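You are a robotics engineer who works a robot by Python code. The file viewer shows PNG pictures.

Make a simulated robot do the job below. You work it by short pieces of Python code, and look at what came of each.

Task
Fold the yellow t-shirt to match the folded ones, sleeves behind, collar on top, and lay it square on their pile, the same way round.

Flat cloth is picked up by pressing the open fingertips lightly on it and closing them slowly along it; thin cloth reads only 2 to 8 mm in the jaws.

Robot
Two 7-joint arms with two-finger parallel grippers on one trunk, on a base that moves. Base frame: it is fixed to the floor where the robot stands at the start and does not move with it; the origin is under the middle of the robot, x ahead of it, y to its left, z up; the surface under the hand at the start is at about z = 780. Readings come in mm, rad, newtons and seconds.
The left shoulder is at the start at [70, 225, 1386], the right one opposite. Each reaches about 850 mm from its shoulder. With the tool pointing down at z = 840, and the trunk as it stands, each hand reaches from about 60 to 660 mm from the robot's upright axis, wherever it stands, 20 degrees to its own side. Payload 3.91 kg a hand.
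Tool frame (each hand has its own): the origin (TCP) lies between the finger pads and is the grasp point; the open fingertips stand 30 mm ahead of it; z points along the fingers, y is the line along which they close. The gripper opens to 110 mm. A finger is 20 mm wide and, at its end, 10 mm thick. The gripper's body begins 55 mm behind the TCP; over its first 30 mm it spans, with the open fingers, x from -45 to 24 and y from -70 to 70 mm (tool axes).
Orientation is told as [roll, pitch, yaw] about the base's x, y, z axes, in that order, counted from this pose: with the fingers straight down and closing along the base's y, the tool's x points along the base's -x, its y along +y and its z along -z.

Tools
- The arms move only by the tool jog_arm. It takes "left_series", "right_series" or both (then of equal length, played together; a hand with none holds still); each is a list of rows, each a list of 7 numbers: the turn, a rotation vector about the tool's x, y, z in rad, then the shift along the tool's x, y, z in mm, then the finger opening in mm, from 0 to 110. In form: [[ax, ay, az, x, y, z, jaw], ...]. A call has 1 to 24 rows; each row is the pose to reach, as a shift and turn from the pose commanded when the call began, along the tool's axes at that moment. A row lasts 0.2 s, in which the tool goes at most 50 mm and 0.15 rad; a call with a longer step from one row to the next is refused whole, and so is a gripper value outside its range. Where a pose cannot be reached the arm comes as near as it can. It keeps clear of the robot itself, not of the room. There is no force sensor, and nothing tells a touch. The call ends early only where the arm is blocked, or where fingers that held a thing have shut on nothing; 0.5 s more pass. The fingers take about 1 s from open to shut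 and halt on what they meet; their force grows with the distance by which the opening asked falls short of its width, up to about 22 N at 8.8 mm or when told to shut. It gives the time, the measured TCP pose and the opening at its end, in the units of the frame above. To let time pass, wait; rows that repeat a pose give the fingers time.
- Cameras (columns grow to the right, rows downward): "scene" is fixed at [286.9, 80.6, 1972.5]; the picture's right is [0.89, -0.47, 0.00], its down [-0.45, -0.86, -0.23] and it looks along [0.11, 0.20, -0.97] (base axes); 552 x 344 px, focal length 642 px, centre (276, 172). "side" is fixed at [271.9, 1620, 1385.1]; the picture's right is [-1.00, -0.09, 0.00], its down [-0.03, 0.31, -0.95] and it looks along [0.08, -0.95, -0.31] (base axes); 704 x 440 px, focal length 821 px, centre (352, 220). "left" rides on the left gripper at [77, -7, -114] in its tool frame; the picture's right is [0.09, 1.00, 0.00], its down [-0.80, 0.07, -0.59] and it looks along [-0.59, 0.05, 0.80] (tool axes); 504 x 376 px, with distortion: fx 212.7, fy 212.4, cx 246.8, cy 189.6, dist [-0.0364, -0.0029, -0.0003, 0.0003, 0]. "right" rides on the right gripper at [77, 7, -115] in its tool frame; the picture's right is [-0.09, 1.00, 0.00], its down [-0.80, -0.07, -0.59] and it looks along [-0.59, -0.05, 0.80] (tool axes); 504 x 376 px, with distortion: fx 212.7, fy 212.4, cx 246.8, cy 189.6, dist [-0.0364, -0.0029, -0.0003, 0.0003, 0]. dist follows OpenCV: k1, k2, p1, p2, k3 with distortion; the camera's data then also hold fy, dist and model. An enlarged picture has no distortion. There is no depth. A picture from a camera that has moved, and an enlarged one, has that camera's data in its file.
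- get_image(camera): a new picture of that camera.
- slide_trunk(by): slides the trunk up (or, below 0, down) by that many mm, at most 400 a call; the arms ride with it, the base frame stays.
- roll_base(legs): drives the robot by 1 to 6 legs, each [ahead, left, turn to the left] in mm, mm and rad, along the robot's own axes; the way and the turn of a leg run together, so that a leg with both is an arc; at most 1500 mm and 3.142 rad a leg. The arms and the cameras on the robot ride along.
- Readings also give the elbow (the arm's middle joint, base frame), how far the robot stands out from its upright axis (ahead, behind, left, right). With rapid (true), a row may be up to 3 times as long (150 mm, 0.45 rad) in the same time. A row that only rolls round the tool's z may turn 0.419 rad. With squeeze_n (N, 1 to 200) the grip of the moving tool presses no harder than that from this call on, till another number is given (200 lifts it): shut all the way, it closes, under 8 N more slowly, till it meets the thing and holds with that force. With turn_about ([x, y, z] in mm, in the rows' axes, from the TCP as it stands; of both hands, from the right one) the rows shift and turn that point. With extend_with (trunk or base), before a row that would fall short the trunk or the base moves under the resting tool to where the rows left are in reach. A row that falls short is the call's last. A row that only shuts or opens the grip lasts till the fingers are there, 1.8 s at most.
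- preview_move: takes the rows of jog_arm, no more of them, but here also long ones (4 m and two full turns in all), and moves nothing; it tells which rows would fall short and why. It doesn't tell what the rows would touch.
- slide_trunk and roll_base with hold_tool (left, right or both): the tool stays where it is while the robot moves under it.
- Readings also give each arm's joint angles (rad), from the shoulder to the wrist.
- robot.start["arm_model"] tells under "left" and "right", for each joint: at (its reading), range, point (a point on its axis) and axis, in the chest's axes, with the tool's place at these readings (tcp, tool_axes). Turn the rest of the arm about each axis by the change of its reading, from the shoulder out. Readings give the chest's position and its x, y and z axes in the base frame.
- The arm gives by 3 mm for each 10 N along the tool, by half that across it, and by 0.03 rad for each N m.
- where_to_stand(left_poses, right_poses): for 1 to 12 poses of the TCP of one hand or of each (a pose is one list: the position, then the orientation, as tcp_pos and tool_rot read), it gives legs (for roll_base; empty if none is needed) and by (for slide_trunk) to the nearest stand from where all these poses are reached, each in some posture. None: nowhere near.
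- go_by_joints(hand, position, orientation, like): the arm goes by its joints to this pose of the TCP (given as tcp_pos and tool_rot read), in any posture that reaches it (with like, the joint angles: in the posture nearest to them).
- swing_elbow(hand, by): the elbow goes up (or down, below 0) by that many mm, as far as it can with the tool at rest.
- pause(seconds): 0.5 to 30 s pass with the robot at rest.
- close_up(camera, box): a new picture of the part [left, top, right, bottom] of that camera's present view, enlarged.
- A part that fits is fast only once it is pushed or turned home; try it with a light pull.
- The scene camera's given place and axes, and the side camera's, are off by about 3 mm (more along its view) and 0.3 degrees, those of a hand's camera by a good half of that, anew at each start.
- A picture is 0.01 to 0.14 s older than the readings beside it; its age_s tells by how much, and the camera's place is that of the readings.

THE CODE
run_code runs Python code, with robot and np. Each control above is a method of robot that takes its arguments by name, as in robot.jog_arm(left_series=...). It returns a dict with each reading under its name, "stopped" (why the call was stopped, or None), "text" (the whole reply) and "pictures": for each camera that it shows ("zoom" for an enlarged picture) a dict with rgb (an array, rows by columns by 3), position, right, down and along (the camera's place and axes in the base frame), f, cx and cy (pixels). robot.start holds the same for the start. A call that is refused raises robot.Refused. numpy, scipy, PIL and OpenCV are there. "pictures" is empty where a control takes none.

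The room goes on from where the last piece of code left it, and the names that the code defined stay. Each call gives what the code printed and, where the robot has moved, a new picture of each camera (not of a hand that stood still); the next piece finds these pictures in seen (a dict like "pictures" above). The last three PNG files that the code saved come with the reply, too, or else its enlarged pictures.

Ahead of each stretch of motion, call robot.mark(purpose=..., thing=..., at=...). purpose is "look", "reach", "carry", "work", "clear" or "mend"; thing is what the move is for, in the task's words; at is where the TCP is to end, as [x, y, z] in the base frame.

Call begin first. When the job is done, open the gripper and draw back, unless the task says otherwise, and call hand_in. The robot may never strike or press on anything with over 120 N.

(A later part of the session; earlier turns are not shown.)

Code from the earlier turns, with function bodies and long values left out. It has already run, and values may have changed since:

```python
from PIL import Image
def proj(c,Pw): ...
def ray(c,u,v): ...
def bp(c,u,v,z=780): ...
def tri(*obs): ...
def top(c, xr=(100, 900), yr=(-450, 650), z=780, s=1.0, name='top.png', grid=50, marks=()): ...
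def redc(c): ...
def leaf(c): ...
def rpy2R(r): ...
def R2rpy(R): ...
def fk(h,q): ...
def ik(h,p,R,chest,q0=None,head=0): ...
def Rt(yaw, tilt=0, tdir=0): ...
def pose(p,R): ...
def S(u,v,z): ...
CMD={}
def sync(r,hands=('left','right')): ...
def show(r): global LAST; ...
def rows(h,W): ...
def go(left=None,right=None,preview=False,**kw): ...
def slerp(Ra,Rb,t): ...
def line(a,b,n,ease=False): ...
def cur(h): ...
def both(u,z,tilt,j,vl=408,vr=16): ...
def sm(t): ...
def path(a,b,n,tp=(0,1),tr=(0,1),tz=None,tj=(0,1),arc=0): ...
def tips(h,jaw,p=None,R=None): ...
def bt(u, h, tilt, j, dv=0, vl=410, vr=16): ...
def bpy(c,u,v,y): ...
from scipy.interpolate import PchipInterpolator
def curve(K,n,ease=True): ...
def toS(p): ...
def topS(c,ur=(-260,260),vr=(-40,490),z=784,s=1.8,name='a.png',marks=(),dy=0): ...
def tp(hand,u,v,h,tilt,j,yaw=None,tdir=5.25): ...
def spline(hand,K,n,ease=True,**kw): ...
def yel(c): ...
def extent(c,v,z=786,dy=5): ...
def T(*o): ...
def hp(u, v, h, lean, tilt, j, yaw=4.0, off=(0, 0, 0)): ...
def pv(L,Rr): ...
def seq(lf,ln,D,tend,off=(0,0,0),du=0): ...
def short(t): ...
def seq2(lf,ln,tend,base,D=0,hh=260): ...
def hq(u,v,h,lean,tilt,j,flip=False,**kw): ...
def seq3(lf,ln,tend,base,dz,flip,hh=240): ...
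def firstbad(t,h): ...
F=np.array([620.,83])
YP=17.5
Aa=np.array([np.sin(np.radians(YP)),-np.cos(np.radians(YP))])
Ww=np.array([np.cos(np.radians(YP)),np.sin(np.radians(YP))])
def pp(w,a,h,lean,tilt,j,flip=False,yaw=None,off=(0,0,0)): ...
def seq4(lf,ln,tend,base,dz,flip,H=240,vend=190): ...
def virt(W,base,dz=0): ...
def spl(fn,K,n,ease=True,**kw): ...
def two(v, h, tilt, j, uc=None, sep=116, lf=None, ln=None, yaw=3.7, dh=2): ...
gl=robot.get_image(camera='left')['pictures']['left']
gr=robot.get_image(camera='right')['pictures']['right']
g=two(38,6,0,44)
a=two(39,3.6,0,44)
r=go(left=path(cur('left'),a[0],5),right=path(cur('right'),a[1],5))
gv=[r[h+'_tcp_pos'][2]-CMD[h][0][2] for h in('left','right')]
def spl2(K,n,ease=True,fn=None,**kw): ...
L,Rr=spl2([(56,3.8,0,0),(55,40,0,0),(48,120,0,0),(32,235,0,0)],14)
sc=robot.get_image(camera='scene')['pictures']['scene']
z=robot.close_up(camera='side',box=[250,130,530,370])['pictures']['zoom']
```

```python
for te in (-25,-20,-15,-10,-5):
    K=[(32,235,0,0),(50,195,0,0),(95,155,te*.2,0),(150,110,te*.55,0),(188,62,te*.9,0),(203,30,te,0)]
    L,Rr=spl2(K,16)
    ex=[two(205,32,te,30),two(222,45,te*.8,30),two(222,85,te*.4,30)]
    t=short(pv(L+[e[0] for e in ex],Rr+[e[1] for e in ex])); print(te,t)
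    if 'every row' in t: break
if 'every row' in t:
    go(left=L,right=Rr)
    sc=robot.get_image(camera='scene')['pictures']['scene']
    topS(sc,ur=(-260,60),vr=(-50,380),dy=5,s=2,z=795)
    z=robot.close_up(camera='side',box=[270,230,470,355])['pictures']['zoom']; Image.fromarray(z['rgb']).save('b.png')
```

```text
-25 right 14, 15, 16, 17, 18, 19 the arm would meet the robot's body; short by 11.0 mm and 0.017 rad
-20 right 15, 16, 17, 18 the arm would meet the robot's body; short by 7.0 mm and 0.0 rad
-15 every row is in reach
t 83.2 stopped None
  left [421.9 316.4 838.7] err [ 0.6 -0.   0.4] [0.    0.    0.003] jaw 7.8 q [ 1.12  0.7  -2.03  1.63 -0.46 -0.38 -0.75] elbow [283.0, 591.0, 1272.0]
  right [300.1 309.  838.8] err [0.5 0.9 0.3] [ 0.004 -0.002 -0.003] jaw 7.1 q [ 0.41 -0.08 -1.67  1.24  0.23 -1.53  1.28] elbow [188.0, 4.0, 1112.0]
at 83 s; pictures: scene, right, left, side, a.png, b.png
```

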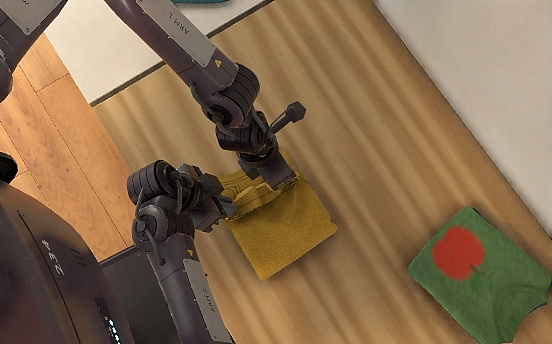

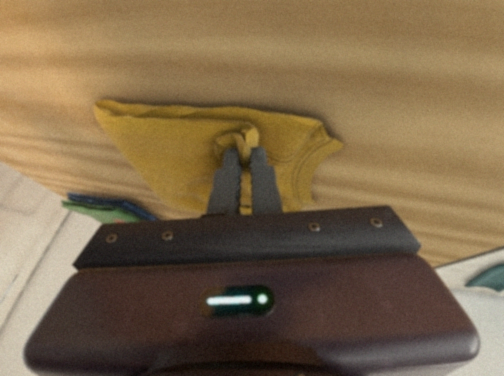

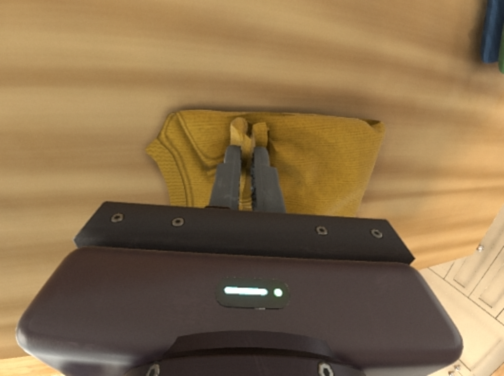

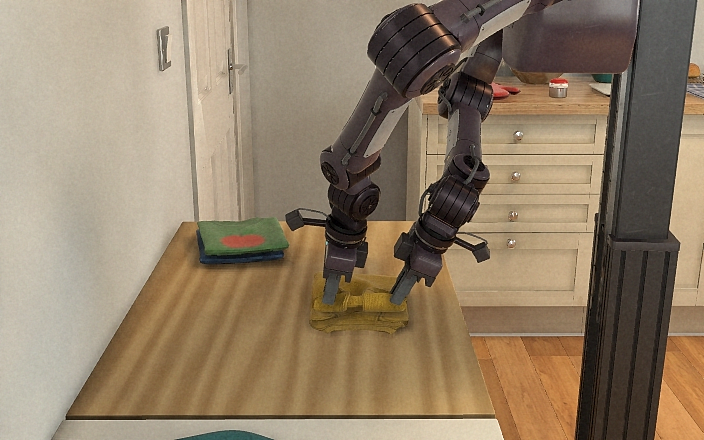

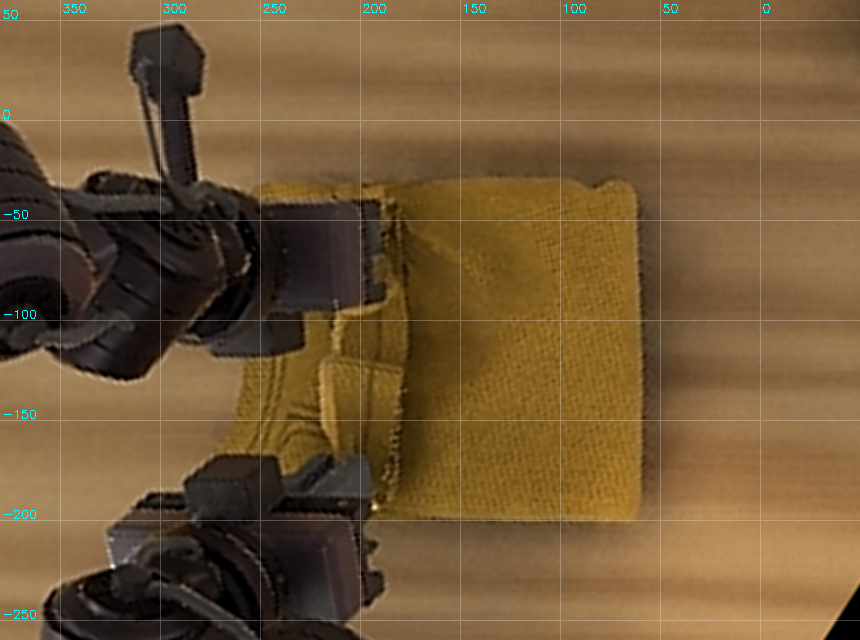

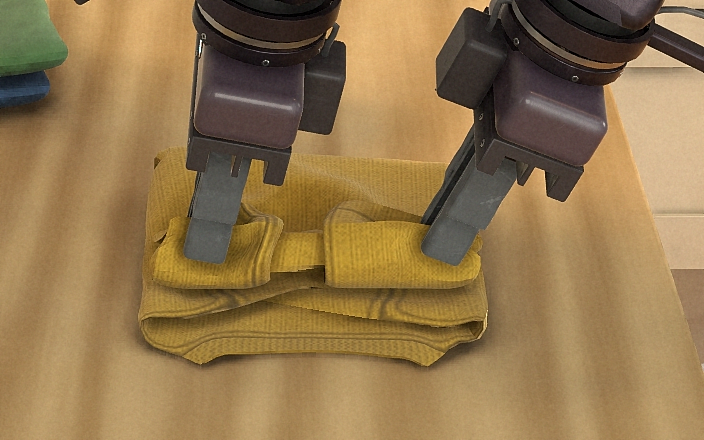

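```python
W=[two(205,31,-15,14),two(208,32,-14,26),two(211,34,-13,34),two(215,36,-12,36),two(221,41,-11,36),two(224,52,-9,36),two(222,68,-6,38),two(212,84,-3,40)]
L=[w[0] for w in W]; Rr=[w[1] for w in W]
t=short(pv(L,Rr)); print(t)
if 'every row' in t:
    robot.mark(purpose='clear',thing='yellow t-shirt (hem)',at=[float(x) for x in L[-1][0]])
    go(left=L,right=Rr)
    sc=robot.get_image(camera='scene')['pictures']['scene']
    topS(sc,ur=(-260,60),vr=(-50,380),dy=5,s=2,z=795)
    z=robot.close_up(camera='side',box=[270,230,470,355])['pictures']['zoom']; Image.fromarray(z['rgb']).save('b.png')
```

```text
every row is in reach
t 85.7 stopped None
  left [422.5 319.5 893.3] err [ 1.4  0.1 -0. ] [-0.002  0.001  0.   ] jaw 40.5 q [ 1.24  0.65 -1.96  1.75 -0.86 -0.52 -0.52] elbow [304.0, 577.0, 1296.0]
  right [299.9 312.5 894. ] err [0.5 1.1 0.6] [-0.002  0.001 -0.002] jaw 39.8 q [ 0.41  0.07 -1.6   1.56  0.26 -1.51  1.26] elbow [190.0, -39.0, 1109.0]
at 86 s; pictures: scene, right, left, side, a.png, b.png
```

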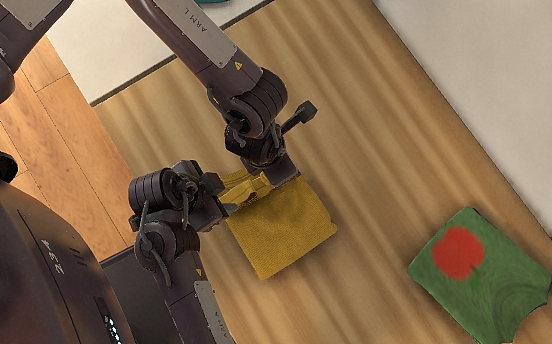

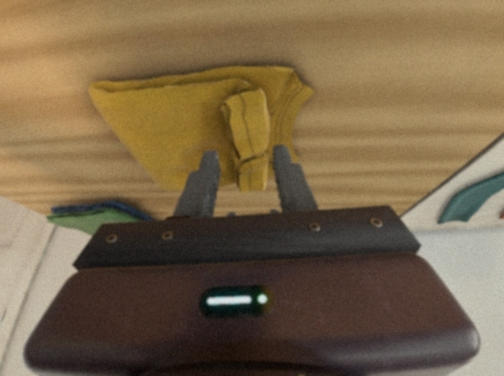

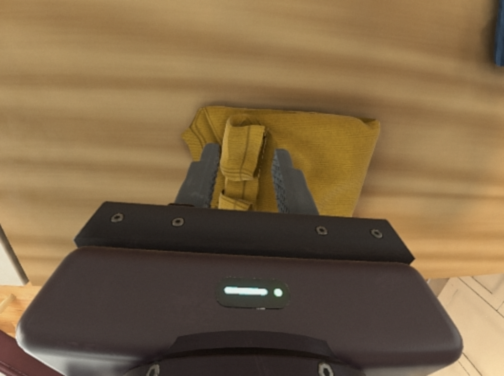

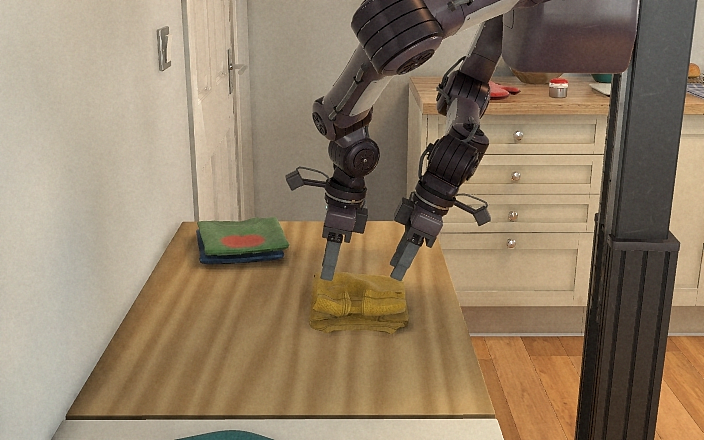

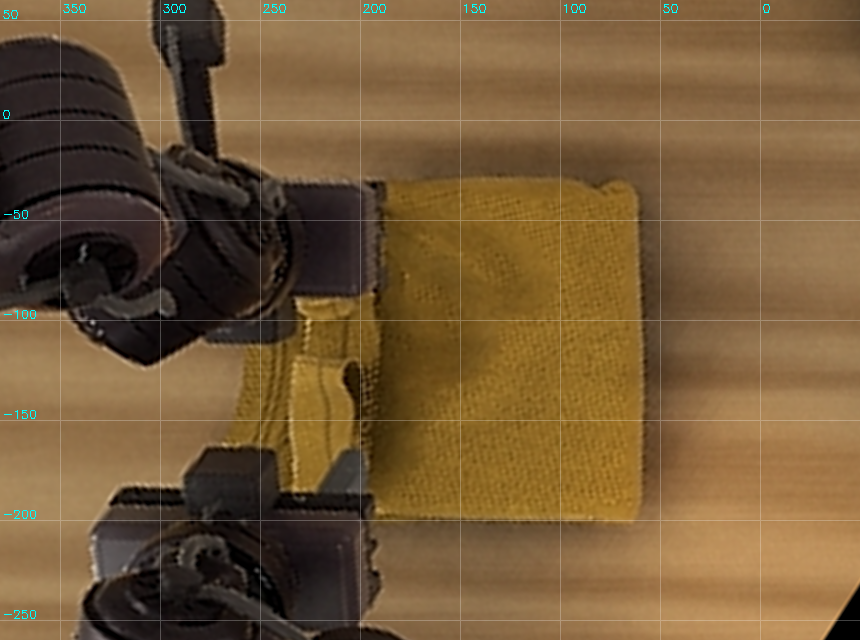

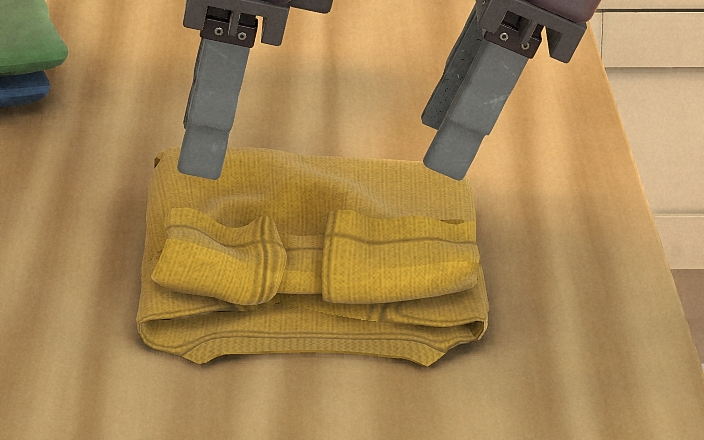

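```python
za=robot.close_up(camera='left',box=[170,90,350,225])['pictures']['zoom']
zr_=robot.close_up(camera='right',box=[160,60,340,200])['pictures']['zoom']
zb=robot.close_up(camera='side',box=[300,265,420,340])['pictures']['zoom']
```

```text
at 86 s; pictures: 238_zoom.png, 239_zoom.png, 240_zoom.png
```

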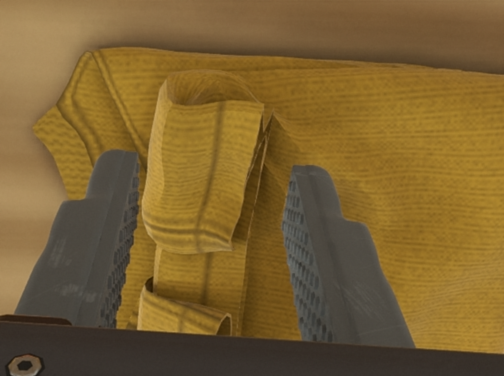

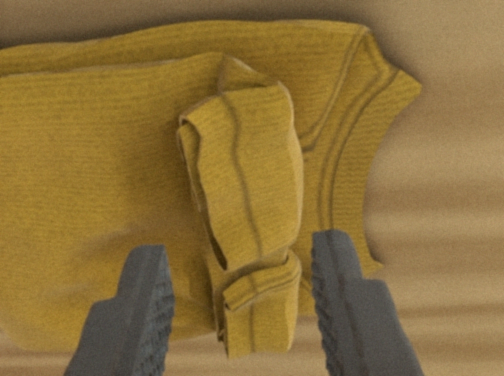

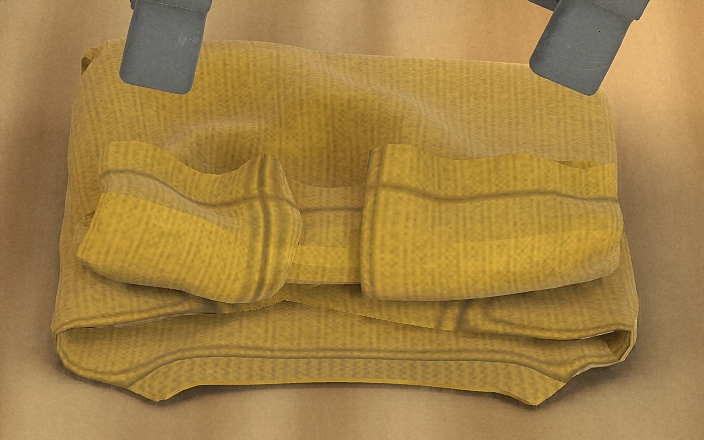

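```python
print('far flap inner corner',T((za,231,248),(zr_,224,300),(zb,268,155)))
print('near flap inner corner',T((za,229,318),(zr_,224,268),(zb,374,150)))
print('far outer corner',T((za,264,104),(zb,106,141)),T((za,264,104),(zr_,228,357)))
print('near outer corner',T((zr_,180,118),(zb,615,163)))
print('collar tip far',T((za,32,127),(zb,162,403)),'near',T((zr_,422,90),(zb,535,404)))
print('near curl nose',T((zr_,284,84),(zb,620,262)),'far',T((za,166,78),(zb,80,258)))
print('nose corners',T((seen['left'],381,121),(seen['scene'],337,228)),T((seen['right'],89,86),(seen['scene'],262,280)))
```

```text
far flap inner corner (array([-89.8, 196.6]), np.float64(42.0), [2.0, 2.2, 2.1])
near flap inner corner (array([-119.1,  198.3]), np.float64(44.8), [1.4, 1.3, 1.4])
far outer corner (array([-38.8, 191.8]), np.float64(46.0), [1.3, 1.3]) (array([-38.2, 190.7]), np.float64(41.6), [0.5, 0.5])
near outer corner (array([-191.3,  196. ]), np.float64(41.2), [0.7, 0.7])
collar tip far (array([-57.8, 276.2]), np.float64(1.1), [0.7, 0.7]) near (array([-164.1,  277.6]), np.float64(1.6), [0.4, 0.4])
near curl nose (array([-189.7,  228.3]), np.float64(24.6), [2.2, 2.2]) far (array([-33.4, 223.9]), np.float64(22.7), [0.1, 0.1])
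nose corners (array([-30.2,  69.1]), np.float64(26.8), [2.5, 2.5]) (array([-198.5,   66.4]), np.float64(10.0), [0.3, 0.3])
at 86 s; pictures: none, as the robot has not moved
```

```python
K1=[(212,84,-3,40),(188,72,6,18),(168,50,16,0),(170,31,20,0)]
K2=[(170,31,20,0),(180,29,20,0),(193,30,20,0),(206,37,20,0),(224,39,19,0),(246,35,16,0),(262,35,14,0),(268,52,12,0),(255,80,10,10)]
L,Rr=spl2(K1+K2[1:],22,dh=1)
t=short(pv(L,Rr)); print(t)
if 'every row' in t:
    robot.mark(purpose='mend',thing='yellow t-shirt (brush the curled hem flat)',at=[float(x) for x in L[-1][0]])
    go(left=L,right=Rr)
    robot.close_up(camera='side',box=[290,255,430,345])
```

```text
every row is in reach
t 90.6 stopped None
  left [419.8 356.  889.3] err [1.1 0.3 0.4] [-0.     0.002 -0.001] jaw 10.2 q [ 1.27  0.55 -2.02  1.68 -1.08 -0.58 -0.39] elbow [322.0, 551.0, 1300.0]
  right [297.2 349.4 887.8] err [ 0.2  1.3 -0.2] [-0.002  0.002 -0.002] jaw 9.9 q [ 0.31  0.06 -1.52  1.53  0.31 -1.27  1.22] elbow [163.0, -38.0, 1100.0]
at 91 s; pictures: scene, right, left, side, 243_zoom.png
```

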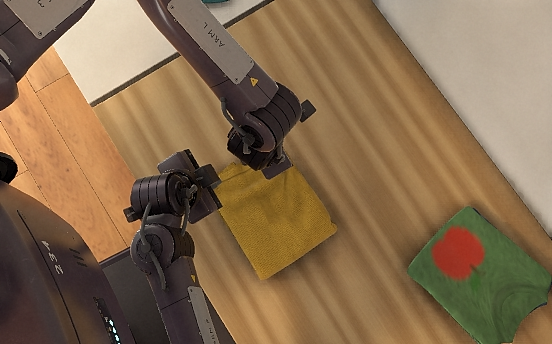

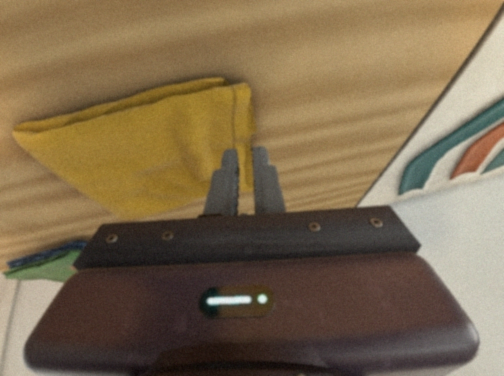

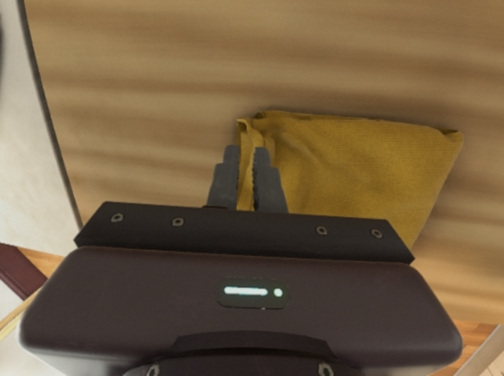

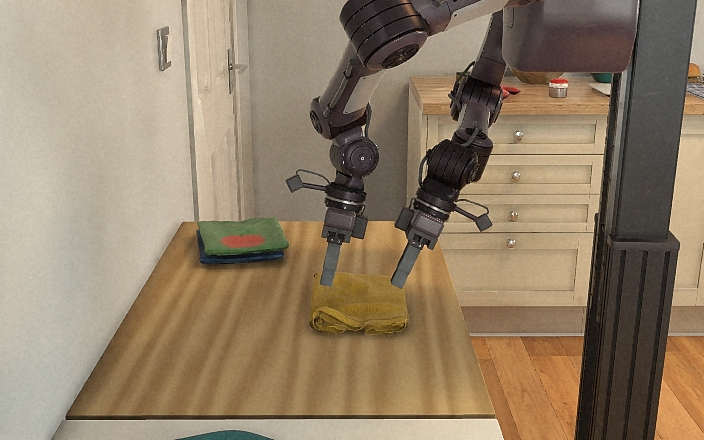

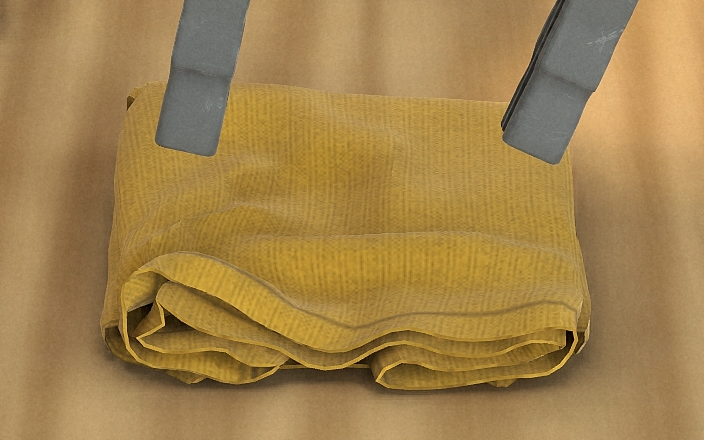

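```python
P9=dict(seen)
topS(seen['scene'],ur=(-240,20),vr=(20,330),dy=5,s=3,z=797,name='a.png')
topS(seen['left'],ur=(-240,20),vr=(20,330),s=3,z=797,name='b.png')
topS(seen['right'],ur=(-240,20),vr=(20,330),s=3,z=797,name='c.png')
```

```text
at 91 s; pictures: a.png, b.png, c.png
```

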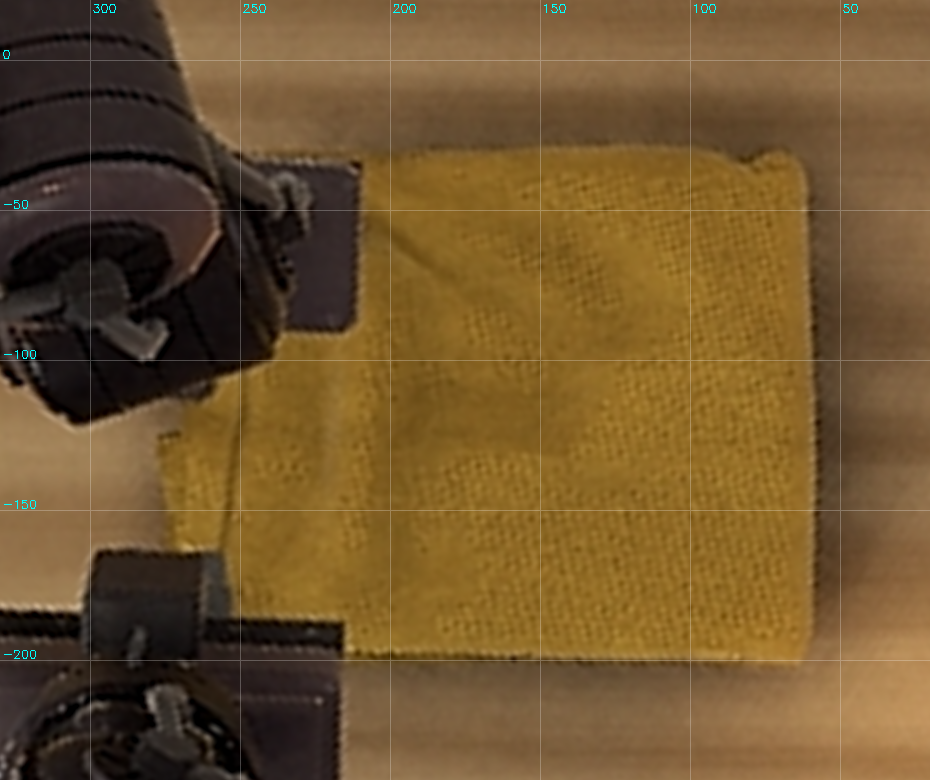

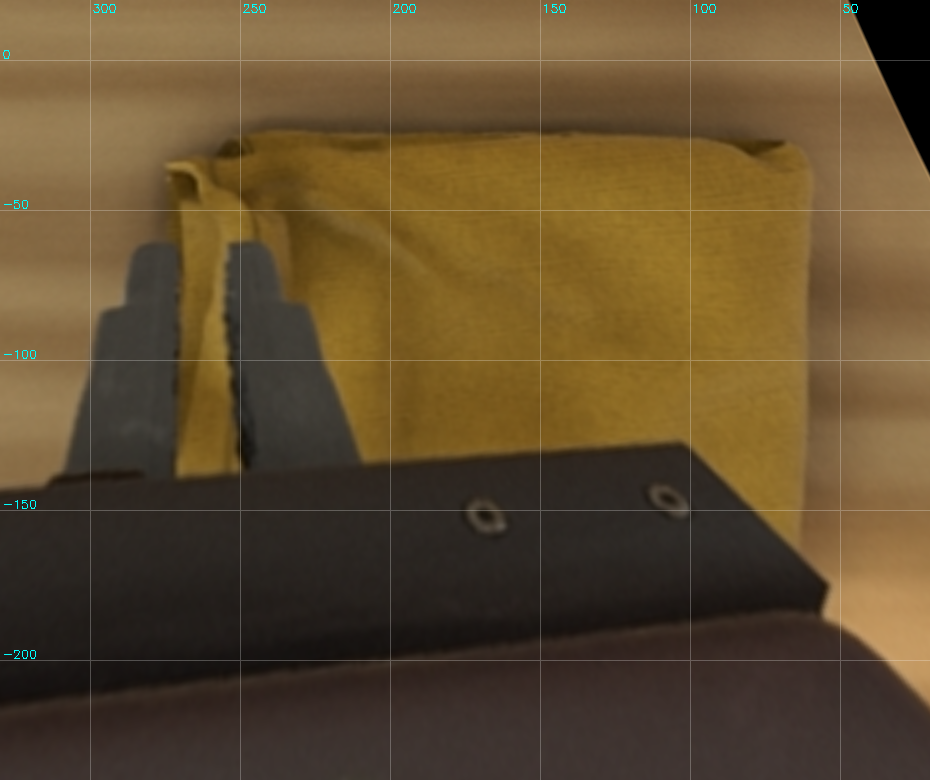

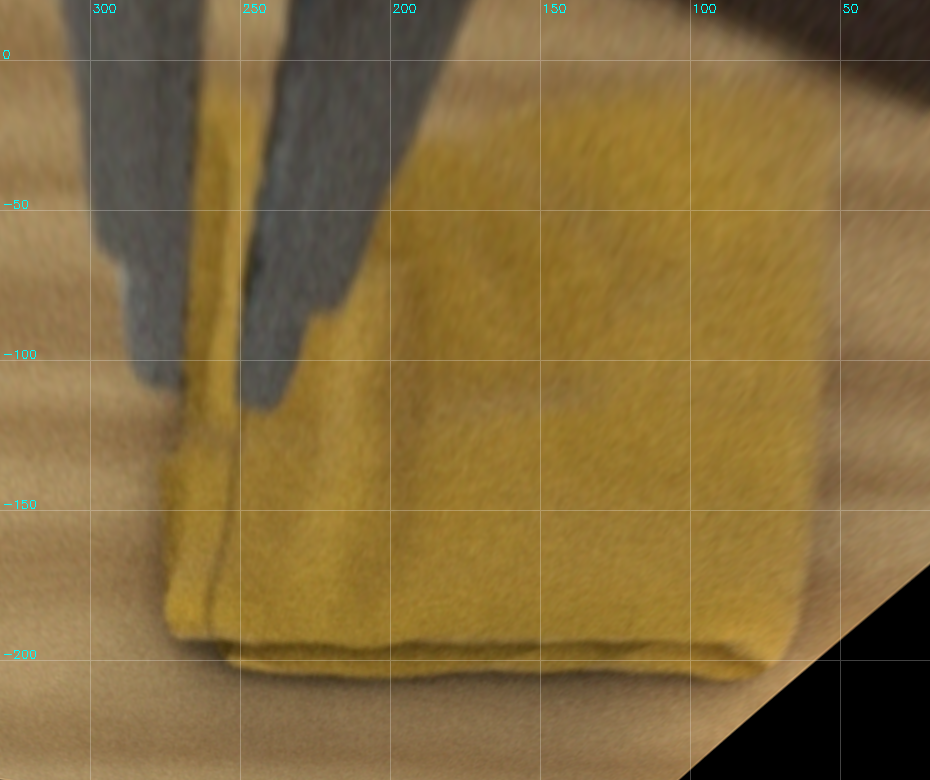

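```python
def twoP(a,h,tilt,j,lf,ln,w=0,yaw=None,sep=116):
    yaw=YP if yaw is None else yaw; c=F+w*Ww+a*Aa; u,v=toS(c); k=np.radians(yaw-5.25); du,dv=sep/2*np.cos(k),sep/2*np.sin(k)
    return (hq(u+du,v+dv,h,lf,tilt,j,True,yaw=yaw),hq(u-du,v-dv,h+2,ln,tilt,j,False,yaw=yaw))
pre=[two(150,80,3,30,uc=-114,yaw=5),two(75,45,0,34,uc=-114,yaw=5),two(75,9,0,34,uc=-114,yaw=5),two(90,9,0,0,uc=-114,yaw=5),two(95,150,0,0,uc=-114,yaw=5),two(90,230,0,0,uc=-105,yaw=7),two(70,275,0,0,uc=-70,yaw=12,lf=16,ln=28)]
print(short(pv([k[0] for k in pre],[k[1] for k in pre])))
for dz in (0,50):
  for base in [(156,138,-30),(160,130,-25),(180,150,-30),(180,170,-35),(190,140,-25),(140,130,-25)]:
    K=[twoP(225,275,0,0,25,35),twoP(215,250,0,0,25,35),twoP(160,195,-5,0,23,33),twoP(100,135,-14,0,19,30),twoP(50,85,-25,0,14,26),twoP(18,55,-30,0,12,24),twoP(-15,65,-28,25,12,24),twoP(-20,130,-15,25,12,24)]
    print(dz,base,short(pv([k[0] for k in pre]+virt([k[0] for k in K],base,dz),[k[1] for k in pre]+virt([k[1] for k in K],base,dz))))
```

```text
every row is in reach
0 (156, 138, -30) right 8, 9, 10 the arm would meet the robot's body; short by 70.0 mm and 0.227 rad
0 (160, 130, -25) right 8, 9, 10 the arm would meet the robot's body; short by 64.0 mm and 0.192 rad
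0 (180, 150, -30) right 8, 9, 10 the arm would meet the robot's body; short by 66.0 mm and 0.244 rad
0 (180, 170, -35) right 8, 9, 10 the arm would meet the robot's body; short by 77.0 mm and 0.314 rad
0 (190, 140, -25) right 8, 9, 10, 11, 12, 13, 14, 15 the arm would meet the robot's body; short by 57.0 mm and 0.192 rad
0 (140, 130, -25) right 8, 9, 10 the arm would meet the robot's body; short by 71.0 mm and 0.192 rad
50 (156, 138, -30) right 8, 9, 10, 11, 12, 13, 14, 15 the arm would meet the robot's body; short by 71.0 mm and 0.227 rad
50 (160, 130, -25) right 8, 9, 10, 11, 12, 13, 14, 15 the arm would meet the robot's body; short by 47.0 mm and 0.14 rad
50 (180, 150, -30) right 8, 9, 10, 11, 12, 13, 14, 15 the arm would meet the robot's body; short by 66.0 mm and 0.227 rad
50 (180, 170, -35) right 8, 9, 10, 11, 12, 13, 14, 15 the arm would meet the robot's body; short by 67.0 mm and 0.244 rad
50 (190, 140, -25) right 8, 10, 11, 12, 13, 14, 15 the arm would meet the robot's body; short by 54.0 mm and 0.175 rad
50 (140, 130, -25) right 8, 9, 10, 11, 12, 13, 14, 15 the arm would meet the robot's body; short by 70.0 mm and 0.192 rad
at 91 s; pictures: scene, side
```

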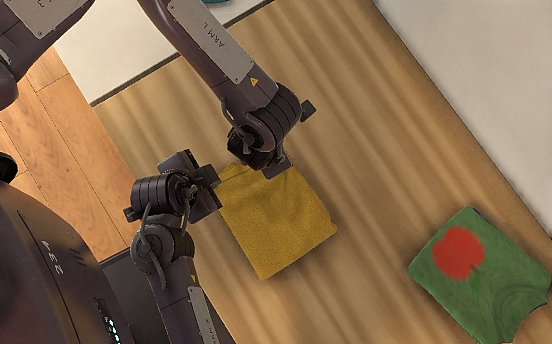

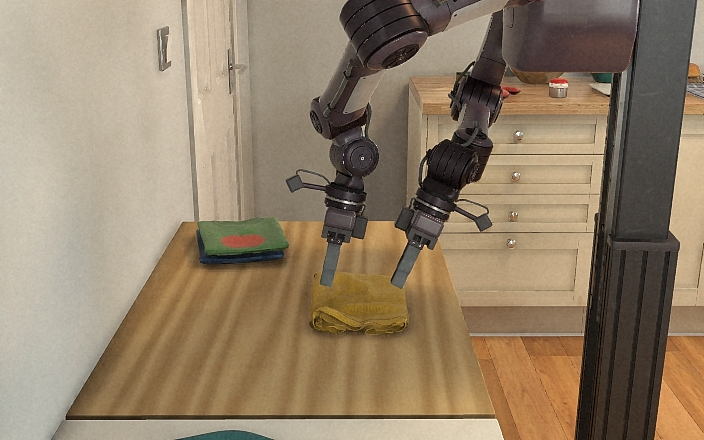

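```python
res=[]
for dz in (0,-55):
  for base in [(156,138,-30),(170,120,-22),(180,110,-15),(200,160,-35)]:
    for ln,t0 in ((35,0),(45,0),(35,15)):
      K=[twoP(222,268,t0,0,24,ln),twoP(215,250,t0,0,24,ln),twoP(160,195,t0*.5-3,0,23,ln-2),twoP(100,135,-10,0,19,ln-7),twoP(50,85,-22,0,14,26),twoP(18,55,-28,0,12,24),twoP(-15,65,-26,25,12,24),twoP(-20,130,-15,25,12,24)]
      print(dz,base,ln,t0,short(pv([k[0] for k in pre]+virt([k[0] for k in K],base,dz),[k[1] for k in pre]+virt([k[1] for k in K],base,dz))))
```

```text
0 (156, 138, -30) 35 0 right 8, 9, 10 the arm would meet the robot's body; short by 69.0 mm and 0.227 rad
0 (156, 138, -30) 45 0 every row is in reach
0 (156, 138, -30) 35 15 right 8, 9, 10, 11, 12, 13, 14, 15 the arm would meet the robot's body; short by 101.0 mm and 0.349 rad
0 (170, 120, -22) 35 0 right 8, 9, 10 the arm would meet the robot's body; short by 53.0 mm and 0.157 rad
0 (170, 120, -22) 45 0 every row is in reach
0 (170, 120, -22) 35 15 right 8, 9, 10, 11, 12, 13, 14, 15 the arm would meet the robot's body; short by 87.0 mm and 0.279 rad
0 (180, 110, -15) 35 0 right 8, 9, 10, 11, 12, 13, 14 the arm would meet the robot's body; short by 31.0 mm and 0.07 rad
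0 (180, 110, -15) 45 0 every row is in reach
0 (180, 110, -15) 35 15 left 8, 9, 10 joint 5 at its end (1 is at the shoulder); short by 48.0 mm and 0.14 rad | right 8, 9, 10, 11, 12, 13, 14, 15 the arm would meet the robot's body; short by 57.0 mm and 0.14 rad
0 (200, 160, -35) 35 0 right 8, 9, 10 the arm would meet the robot's body; short by 63.0 mm and 0.279 rad
0 (200, 160, -35) 45 0 every row is in reach
0 (200, 160, -35) 35 15 right 8, 9, 10, 11, 12, 13, 14, 15 the arm would meet the robot's body; short by 77.0 mm and 0.349 rad
-55 (156, 138, -30) 35 0 every row is in reach
-55 (156, 138, -30) 45 0 every row is in reach
-55 (156, 138, -30) 35 15 right 8, 9, 10, 11, 13 the arm would meet the robot's body; short by 111.0 mm and 0.367 rad
-55 (170, 120, -22) 35 0 every row is in reach
-55 (170, 120, -22) 45 0 every row is in reach
-55 (170, 120, -22) 35 15 right 8, 9, 10, 11 the arm would meet the robot's body; short by 100.0 mm and 0.297 rad
-55 (180, 110, -15) 35 0 every row is in reach
-55 (180, 110, -15) 45 0 every row is in reach
-55 (180, 110, -15) 35 15 left 8, 9 the arm would meet the robot's body; short by 34.0 mm and 0.105 rad | right 8, 9, 10, 11 the arm would meet the robot's body; short by 104.0 mm and 0.244 rad
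-55 (200, 160, -35) 35 0 every row is in reach
-55 (200, 160, -35) 45 0 every row is in reach
-55 (200, 160, -35) 35 15 right 8, 9, 10, 11 the arm would meet the robot's body; short by 101.0 mm and 0.419 rad
at 91 s; pictures: scene, side
```

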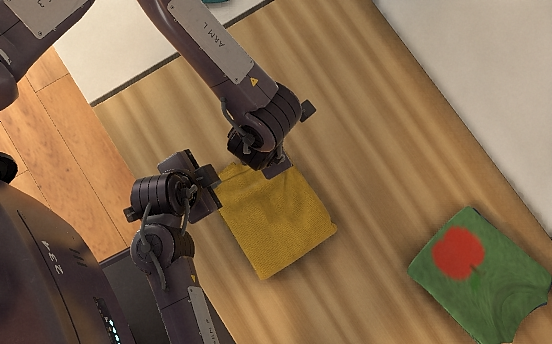

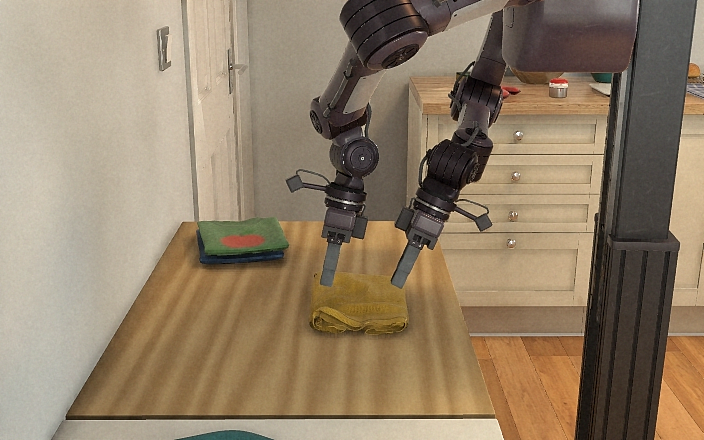

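```python
L,Rr=spl2([(255,80,10,10),(200,80,6,22),(120,68,1,34),(76,44,0,35)],10,uc=-113.5,yaw=5.2)
robot.mark(purpose='reach',thing='folded yellow t-shirt (fold edge)',at=[float(x) for x in two(76,9,0,35,uc=-113.5,yaw=5.2)[0][0]])
go(left=L,right=Rr)
gl=robot.get_image(camera='left')['pictures']['left']; gr=robot.get_image(camera='right')['pictures']['right']
g=two(76,9,0,35,uc=-113.5,yaw=5.2)
topS(gl,ur=(-200,0),vr=(0,200),z=792,s=3,name='a.png',marks=tips('left',34,g[0][0],g[0][1]));
topS(gr,ur=(-230,-30),vr=(0,200),z=792,s=3,name='b.png',marks=tips('right',34,g[1][0],g[1][1]));
```

```text
t 94.0 stopped None
  left [437.5 184.9 853.3] err [ 1.4  0.9 -0. ] [0.004 0.001 0.003] jaw 35.1 q [ 1.13  0.13 -1.93  1.3  -0.98 -0.51 -0.34] elbow [339.0, 432.0, 1252.0]
  right [314.9 174.1 853. ] err [ 0.3  1.2 -0.4] [0.003 0.002 0.001] jaw 35.4 q [ 0.28  0.51 -1.46  1.79  0.24 -1.23  1.17] elbow [148.0, -168.0, 1125.0]
at 94 s; pictures: scene, right, left, side, a.png, b.png
```

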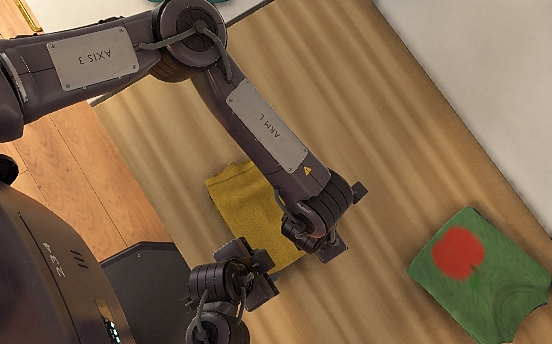

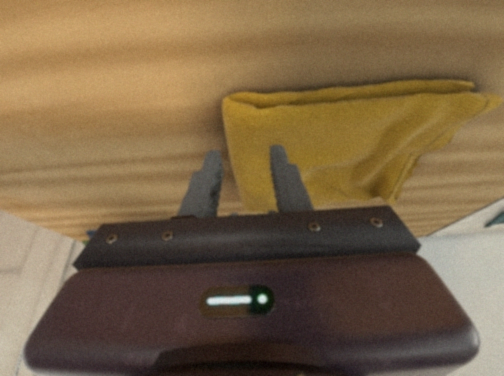

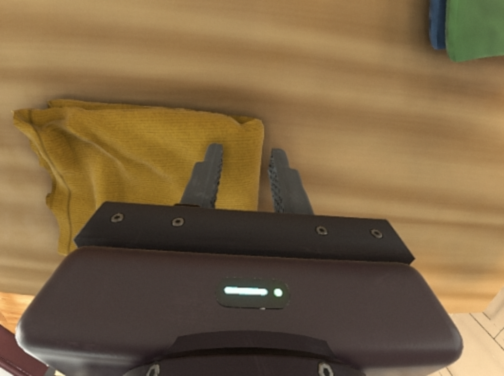

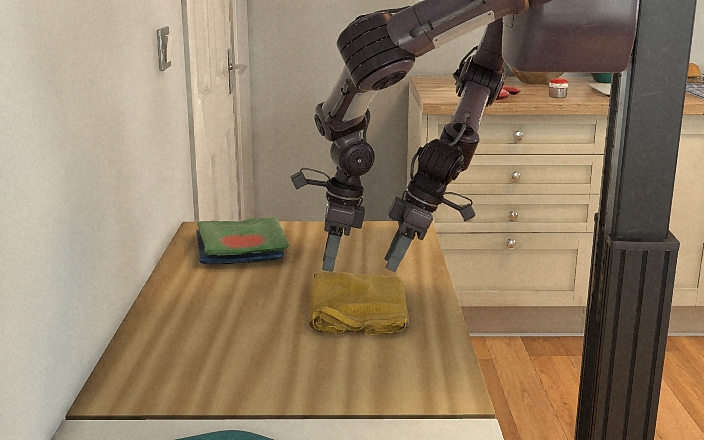

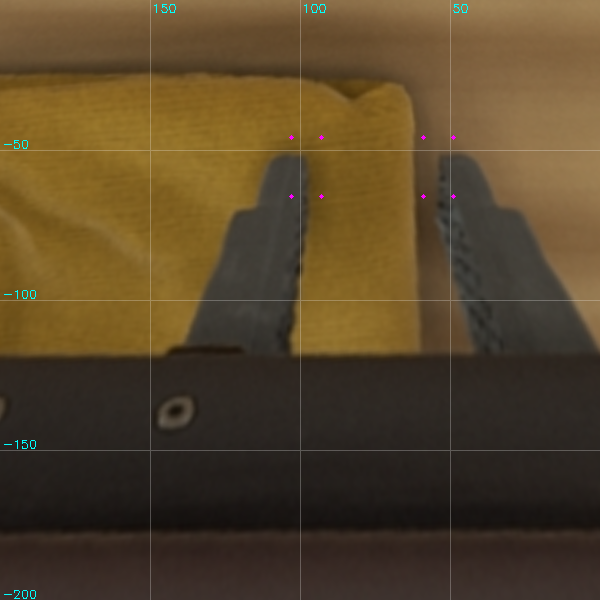

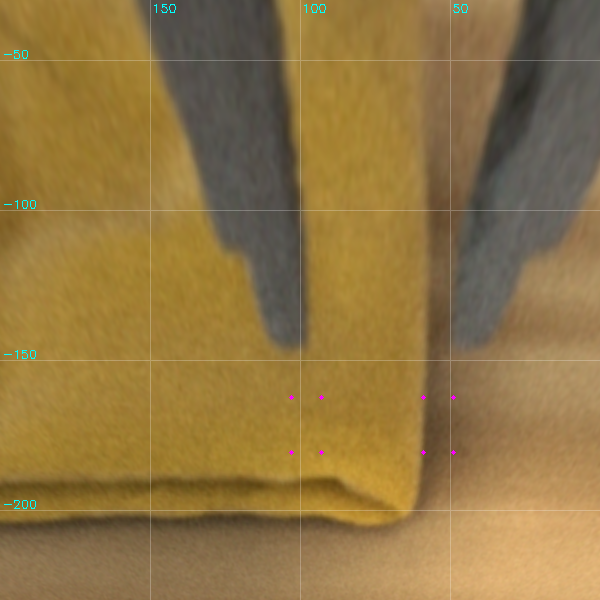

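```python
kw=dict(uc=-113.5,yaw=5.8)
a=two(73.5,8.6,0,36,**kw)
r=go(left=path(cur('left'),a[0],5,tp=(0,.5),tz=(0,1)),right=path(cur('right'),a[1],5,tp=(0,.5),tz=(0,1)))
gv=[r[h+'_tcp_pos'][2]-CMD[h][0][2] for h in('left','right')]; print(gv)
robot.close_up(camera='right',box=[170,90,330,210]); robot.close_up(camera='left',box=[170,90,330,210]);
```

```text
t 95.5 stopped None
  left [437.1 181.9 820.1] err [ 0.9 -0.1  2.2] [ 0.007  0.001 -0.   ] jaw 35.3 q [ 1.07  0.08 -1.96  1.18 -0.91 -0.5  -0.4 ] elbow [330.0, 416.0, 1235.0]
  right [314.9 171.4 819.5] err [-0.   1.7  1.5] [ 0.006  0.001 -0.002] jaw 35.4 q [ 0.26  0.48 -1.47  1.68  0.24 -1.13  1.17] elbow [144.0, -160.0, 1120.0]
[np.float64(2.155571977985801), np.float64(1.493636270721936)]
at 96 s; pictures: scene, right, left, side, 289_zoom.png, 290_zoom.png
```

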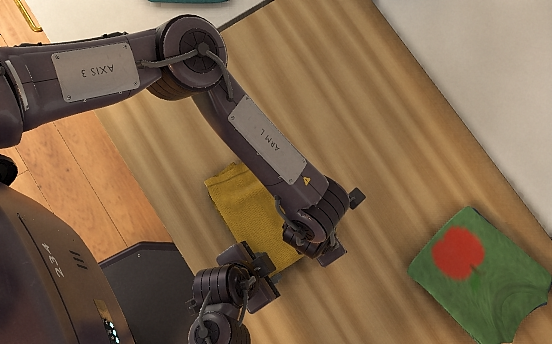

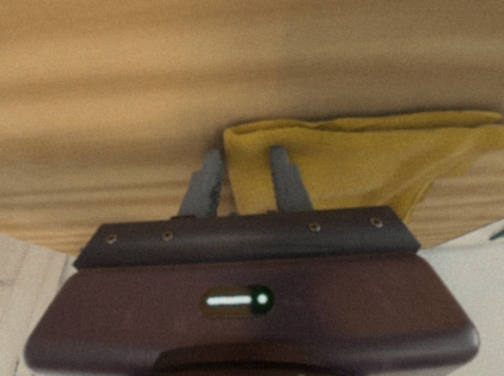

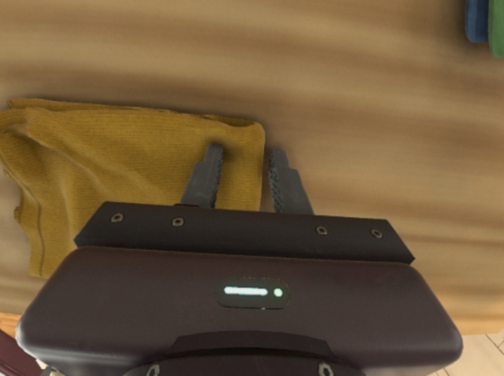

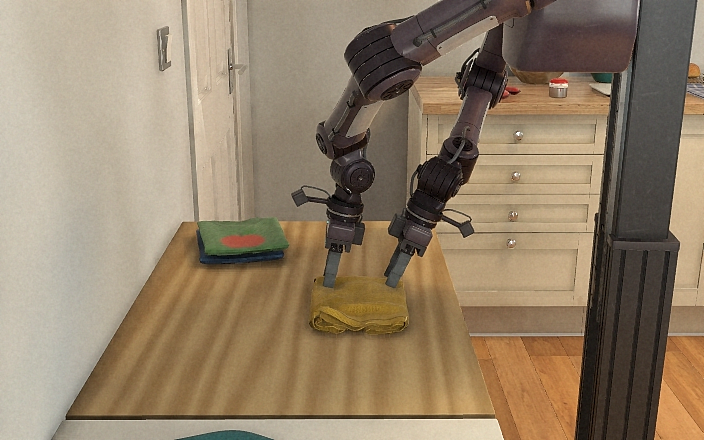

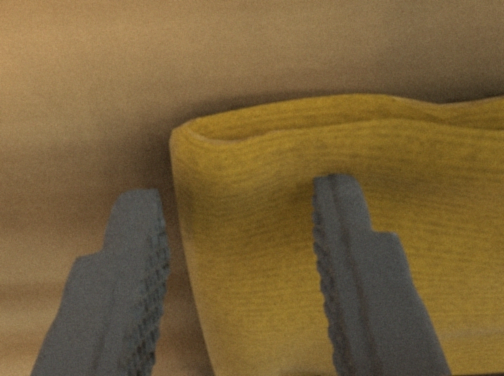

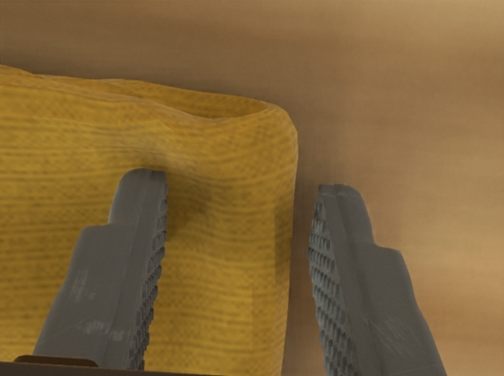

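```python
W=[]
for j,t in [(34,3),(31,6),(27,7),(23,7),(19,7),(15,6),(11,5),(6,4),(0,3),(0,3)]:
    d=max(j,12)/2+5
    W.append(two(96.5-d*np.cos(np.radians(t)),9.0-d*np.sin(np.radians(t)),t,j,**kw))
L=[w[0] for w in W]; Rr=[w[1] for w in W]
t=short(pv(L,Rr)); print(t)
if 'every row' in t:
    go(left=L,right=Rr)
    robot.close_up(camera='right',box=[170,90,330,210]); robot.close_up(camera='left',box=[170,90,330,210]); robot.close_up(camera='side',box=[290,255,430,345])
```

```text
every row is in reach
t 98.0 stopped None
  left [436.  191.4 820.2] err [ 0.7 -1.1  2.5] [ 0.002  0.003 -0.   ] jaw 7.1 q [ 1.07  0.07 -1.96  1.16 -0.96 -0.51 -0.39] elbow [330.0, 414.0, 1235.0]
  right [314.9 181.4 819.5] err [0.9 1.2 1.7] [ 0.007 -0.     0.002] jaw 9.0 q [ 0.24  0.47 -1.43  1.68  0.22 -1.08  1.17] elbow [138.0, -158.0, 1118.0]
at 98 s; pictures: scene, right, left, side, 294_zoom.png, 295_zoom.png, 296_zoom.png
```

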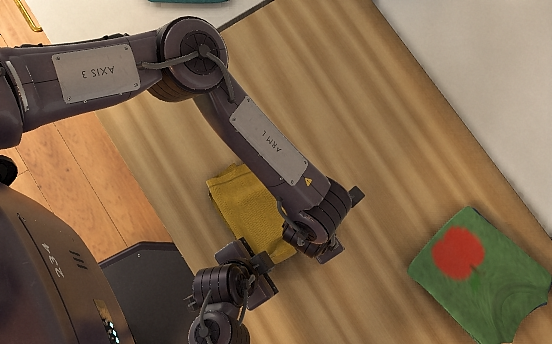

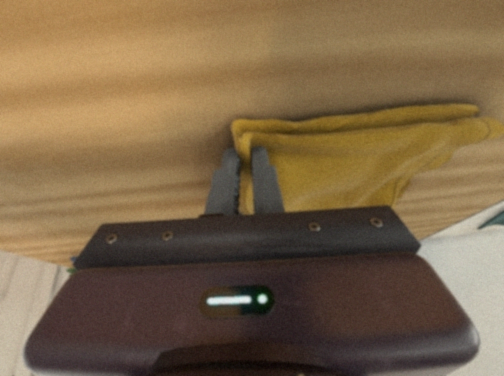

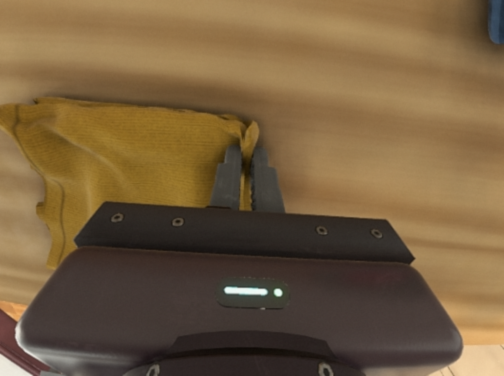

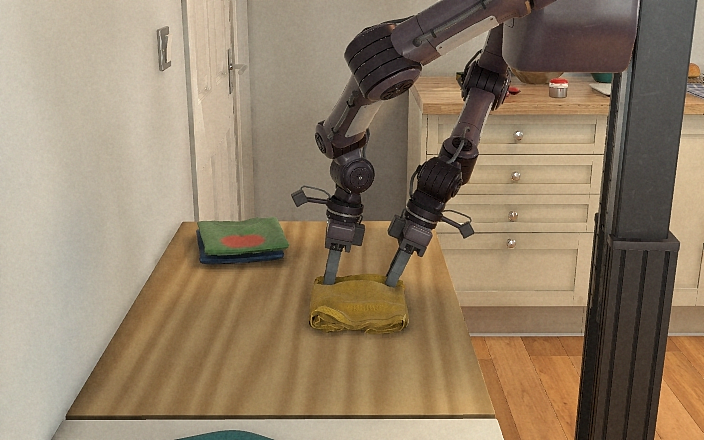

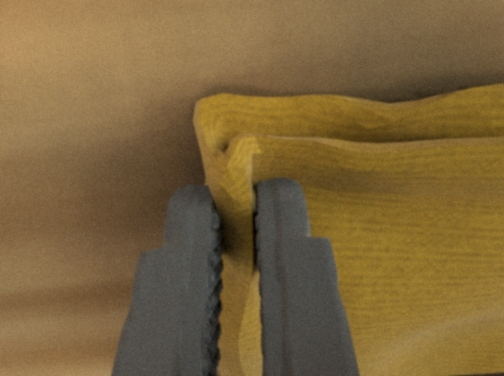

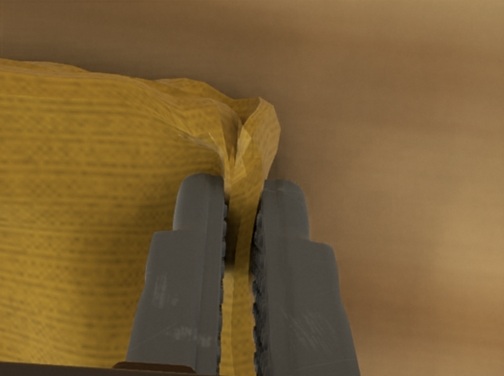

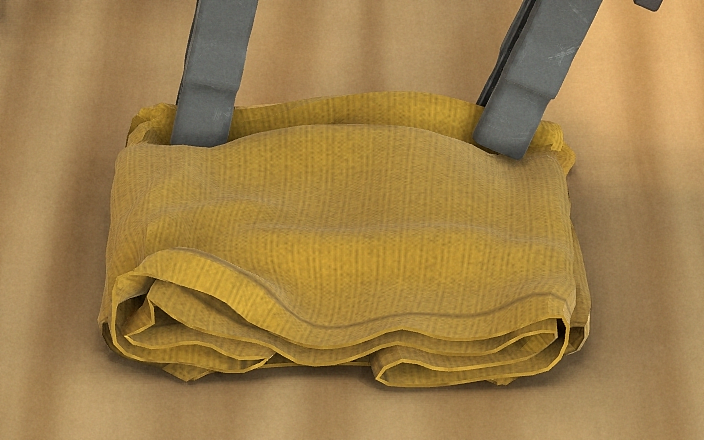

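```python
def twoK(v,h,tilt,j,uc,yaw,lf,ln): return two(v,h,tilt,j,uc=uc,yaw=yaw,lf=lf,ln=ln)
K=[(85.5,8.4,3,0,-113.5,5.8,12,24),(90,50,2,0,-113.5,5.8,12,24),(100,140,0,0,-113.5,5.8,13,25),(98,225,0,0,-108,7,15,27)]
L,Rr=spl2(K,14,fn=twoK)
t=short(pv(L,Rr)); print(t)
if 'every row' in t:
    robot.mark(purpose='carry',thing='folded yellow t-shirt (to the pile)',at=[float(x) for x in twoP(18,55,-28,0,12,24)[0][0]])
    r=go(left=L,right=Rr)
    if min(r['left_opening'],r['right_opening'])>3 and not r['stopped']:
        r=robot.slide_trunk(by=55); sync(r); show(r); print(r['trunk travel left (down, up)'])
    robot.close_up(camera='side',box=[250,110,530,330])
```

```text
every row is in reach
t 101.2 stopped None
  left [ 438.3  208.4 1034.2] err [0.5 0.6 0.2] [-0.     0.004 -0.004] jaw 6.6 q [ 1.61  0.26 -1.92  1.81 -1.26 -0.3   0.09] elbow [365.0, 470.0, 1389.0]
  right [ 317.8  194.3 1034.1] err [0.9 1.3 0.4] [-0.     0.003 -0.005] jaw 7.7 q [ 0.4   0.49 -1.39  2.24  0.25 -1.69  1.06] elbow [182.0, -164.0, 1135.0]
t 102.6 stopped None
  left [ 439.   208.7 1088.5] err [0. 0. 0.] [0. 0. 0.] jaw 6.6 q [ 1.6   0.26 -1.92  1.81 -1.25 -0.31  0.09] elbow [365.0, 470.0, 1444.0]
  right [ 318.   194.2 1088. ] err [0. 0. 0.] [0. 0. 0.] jaw 7.7 q [ 0.39  0.5  -1.38  2.23  0.24 -1.68  1.06] elbow [179.0, -165.0, 1190.0]
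[-936.0, 4.0]
at 103 s; pictures: scene, right, left, side, 301_zoom.png
```

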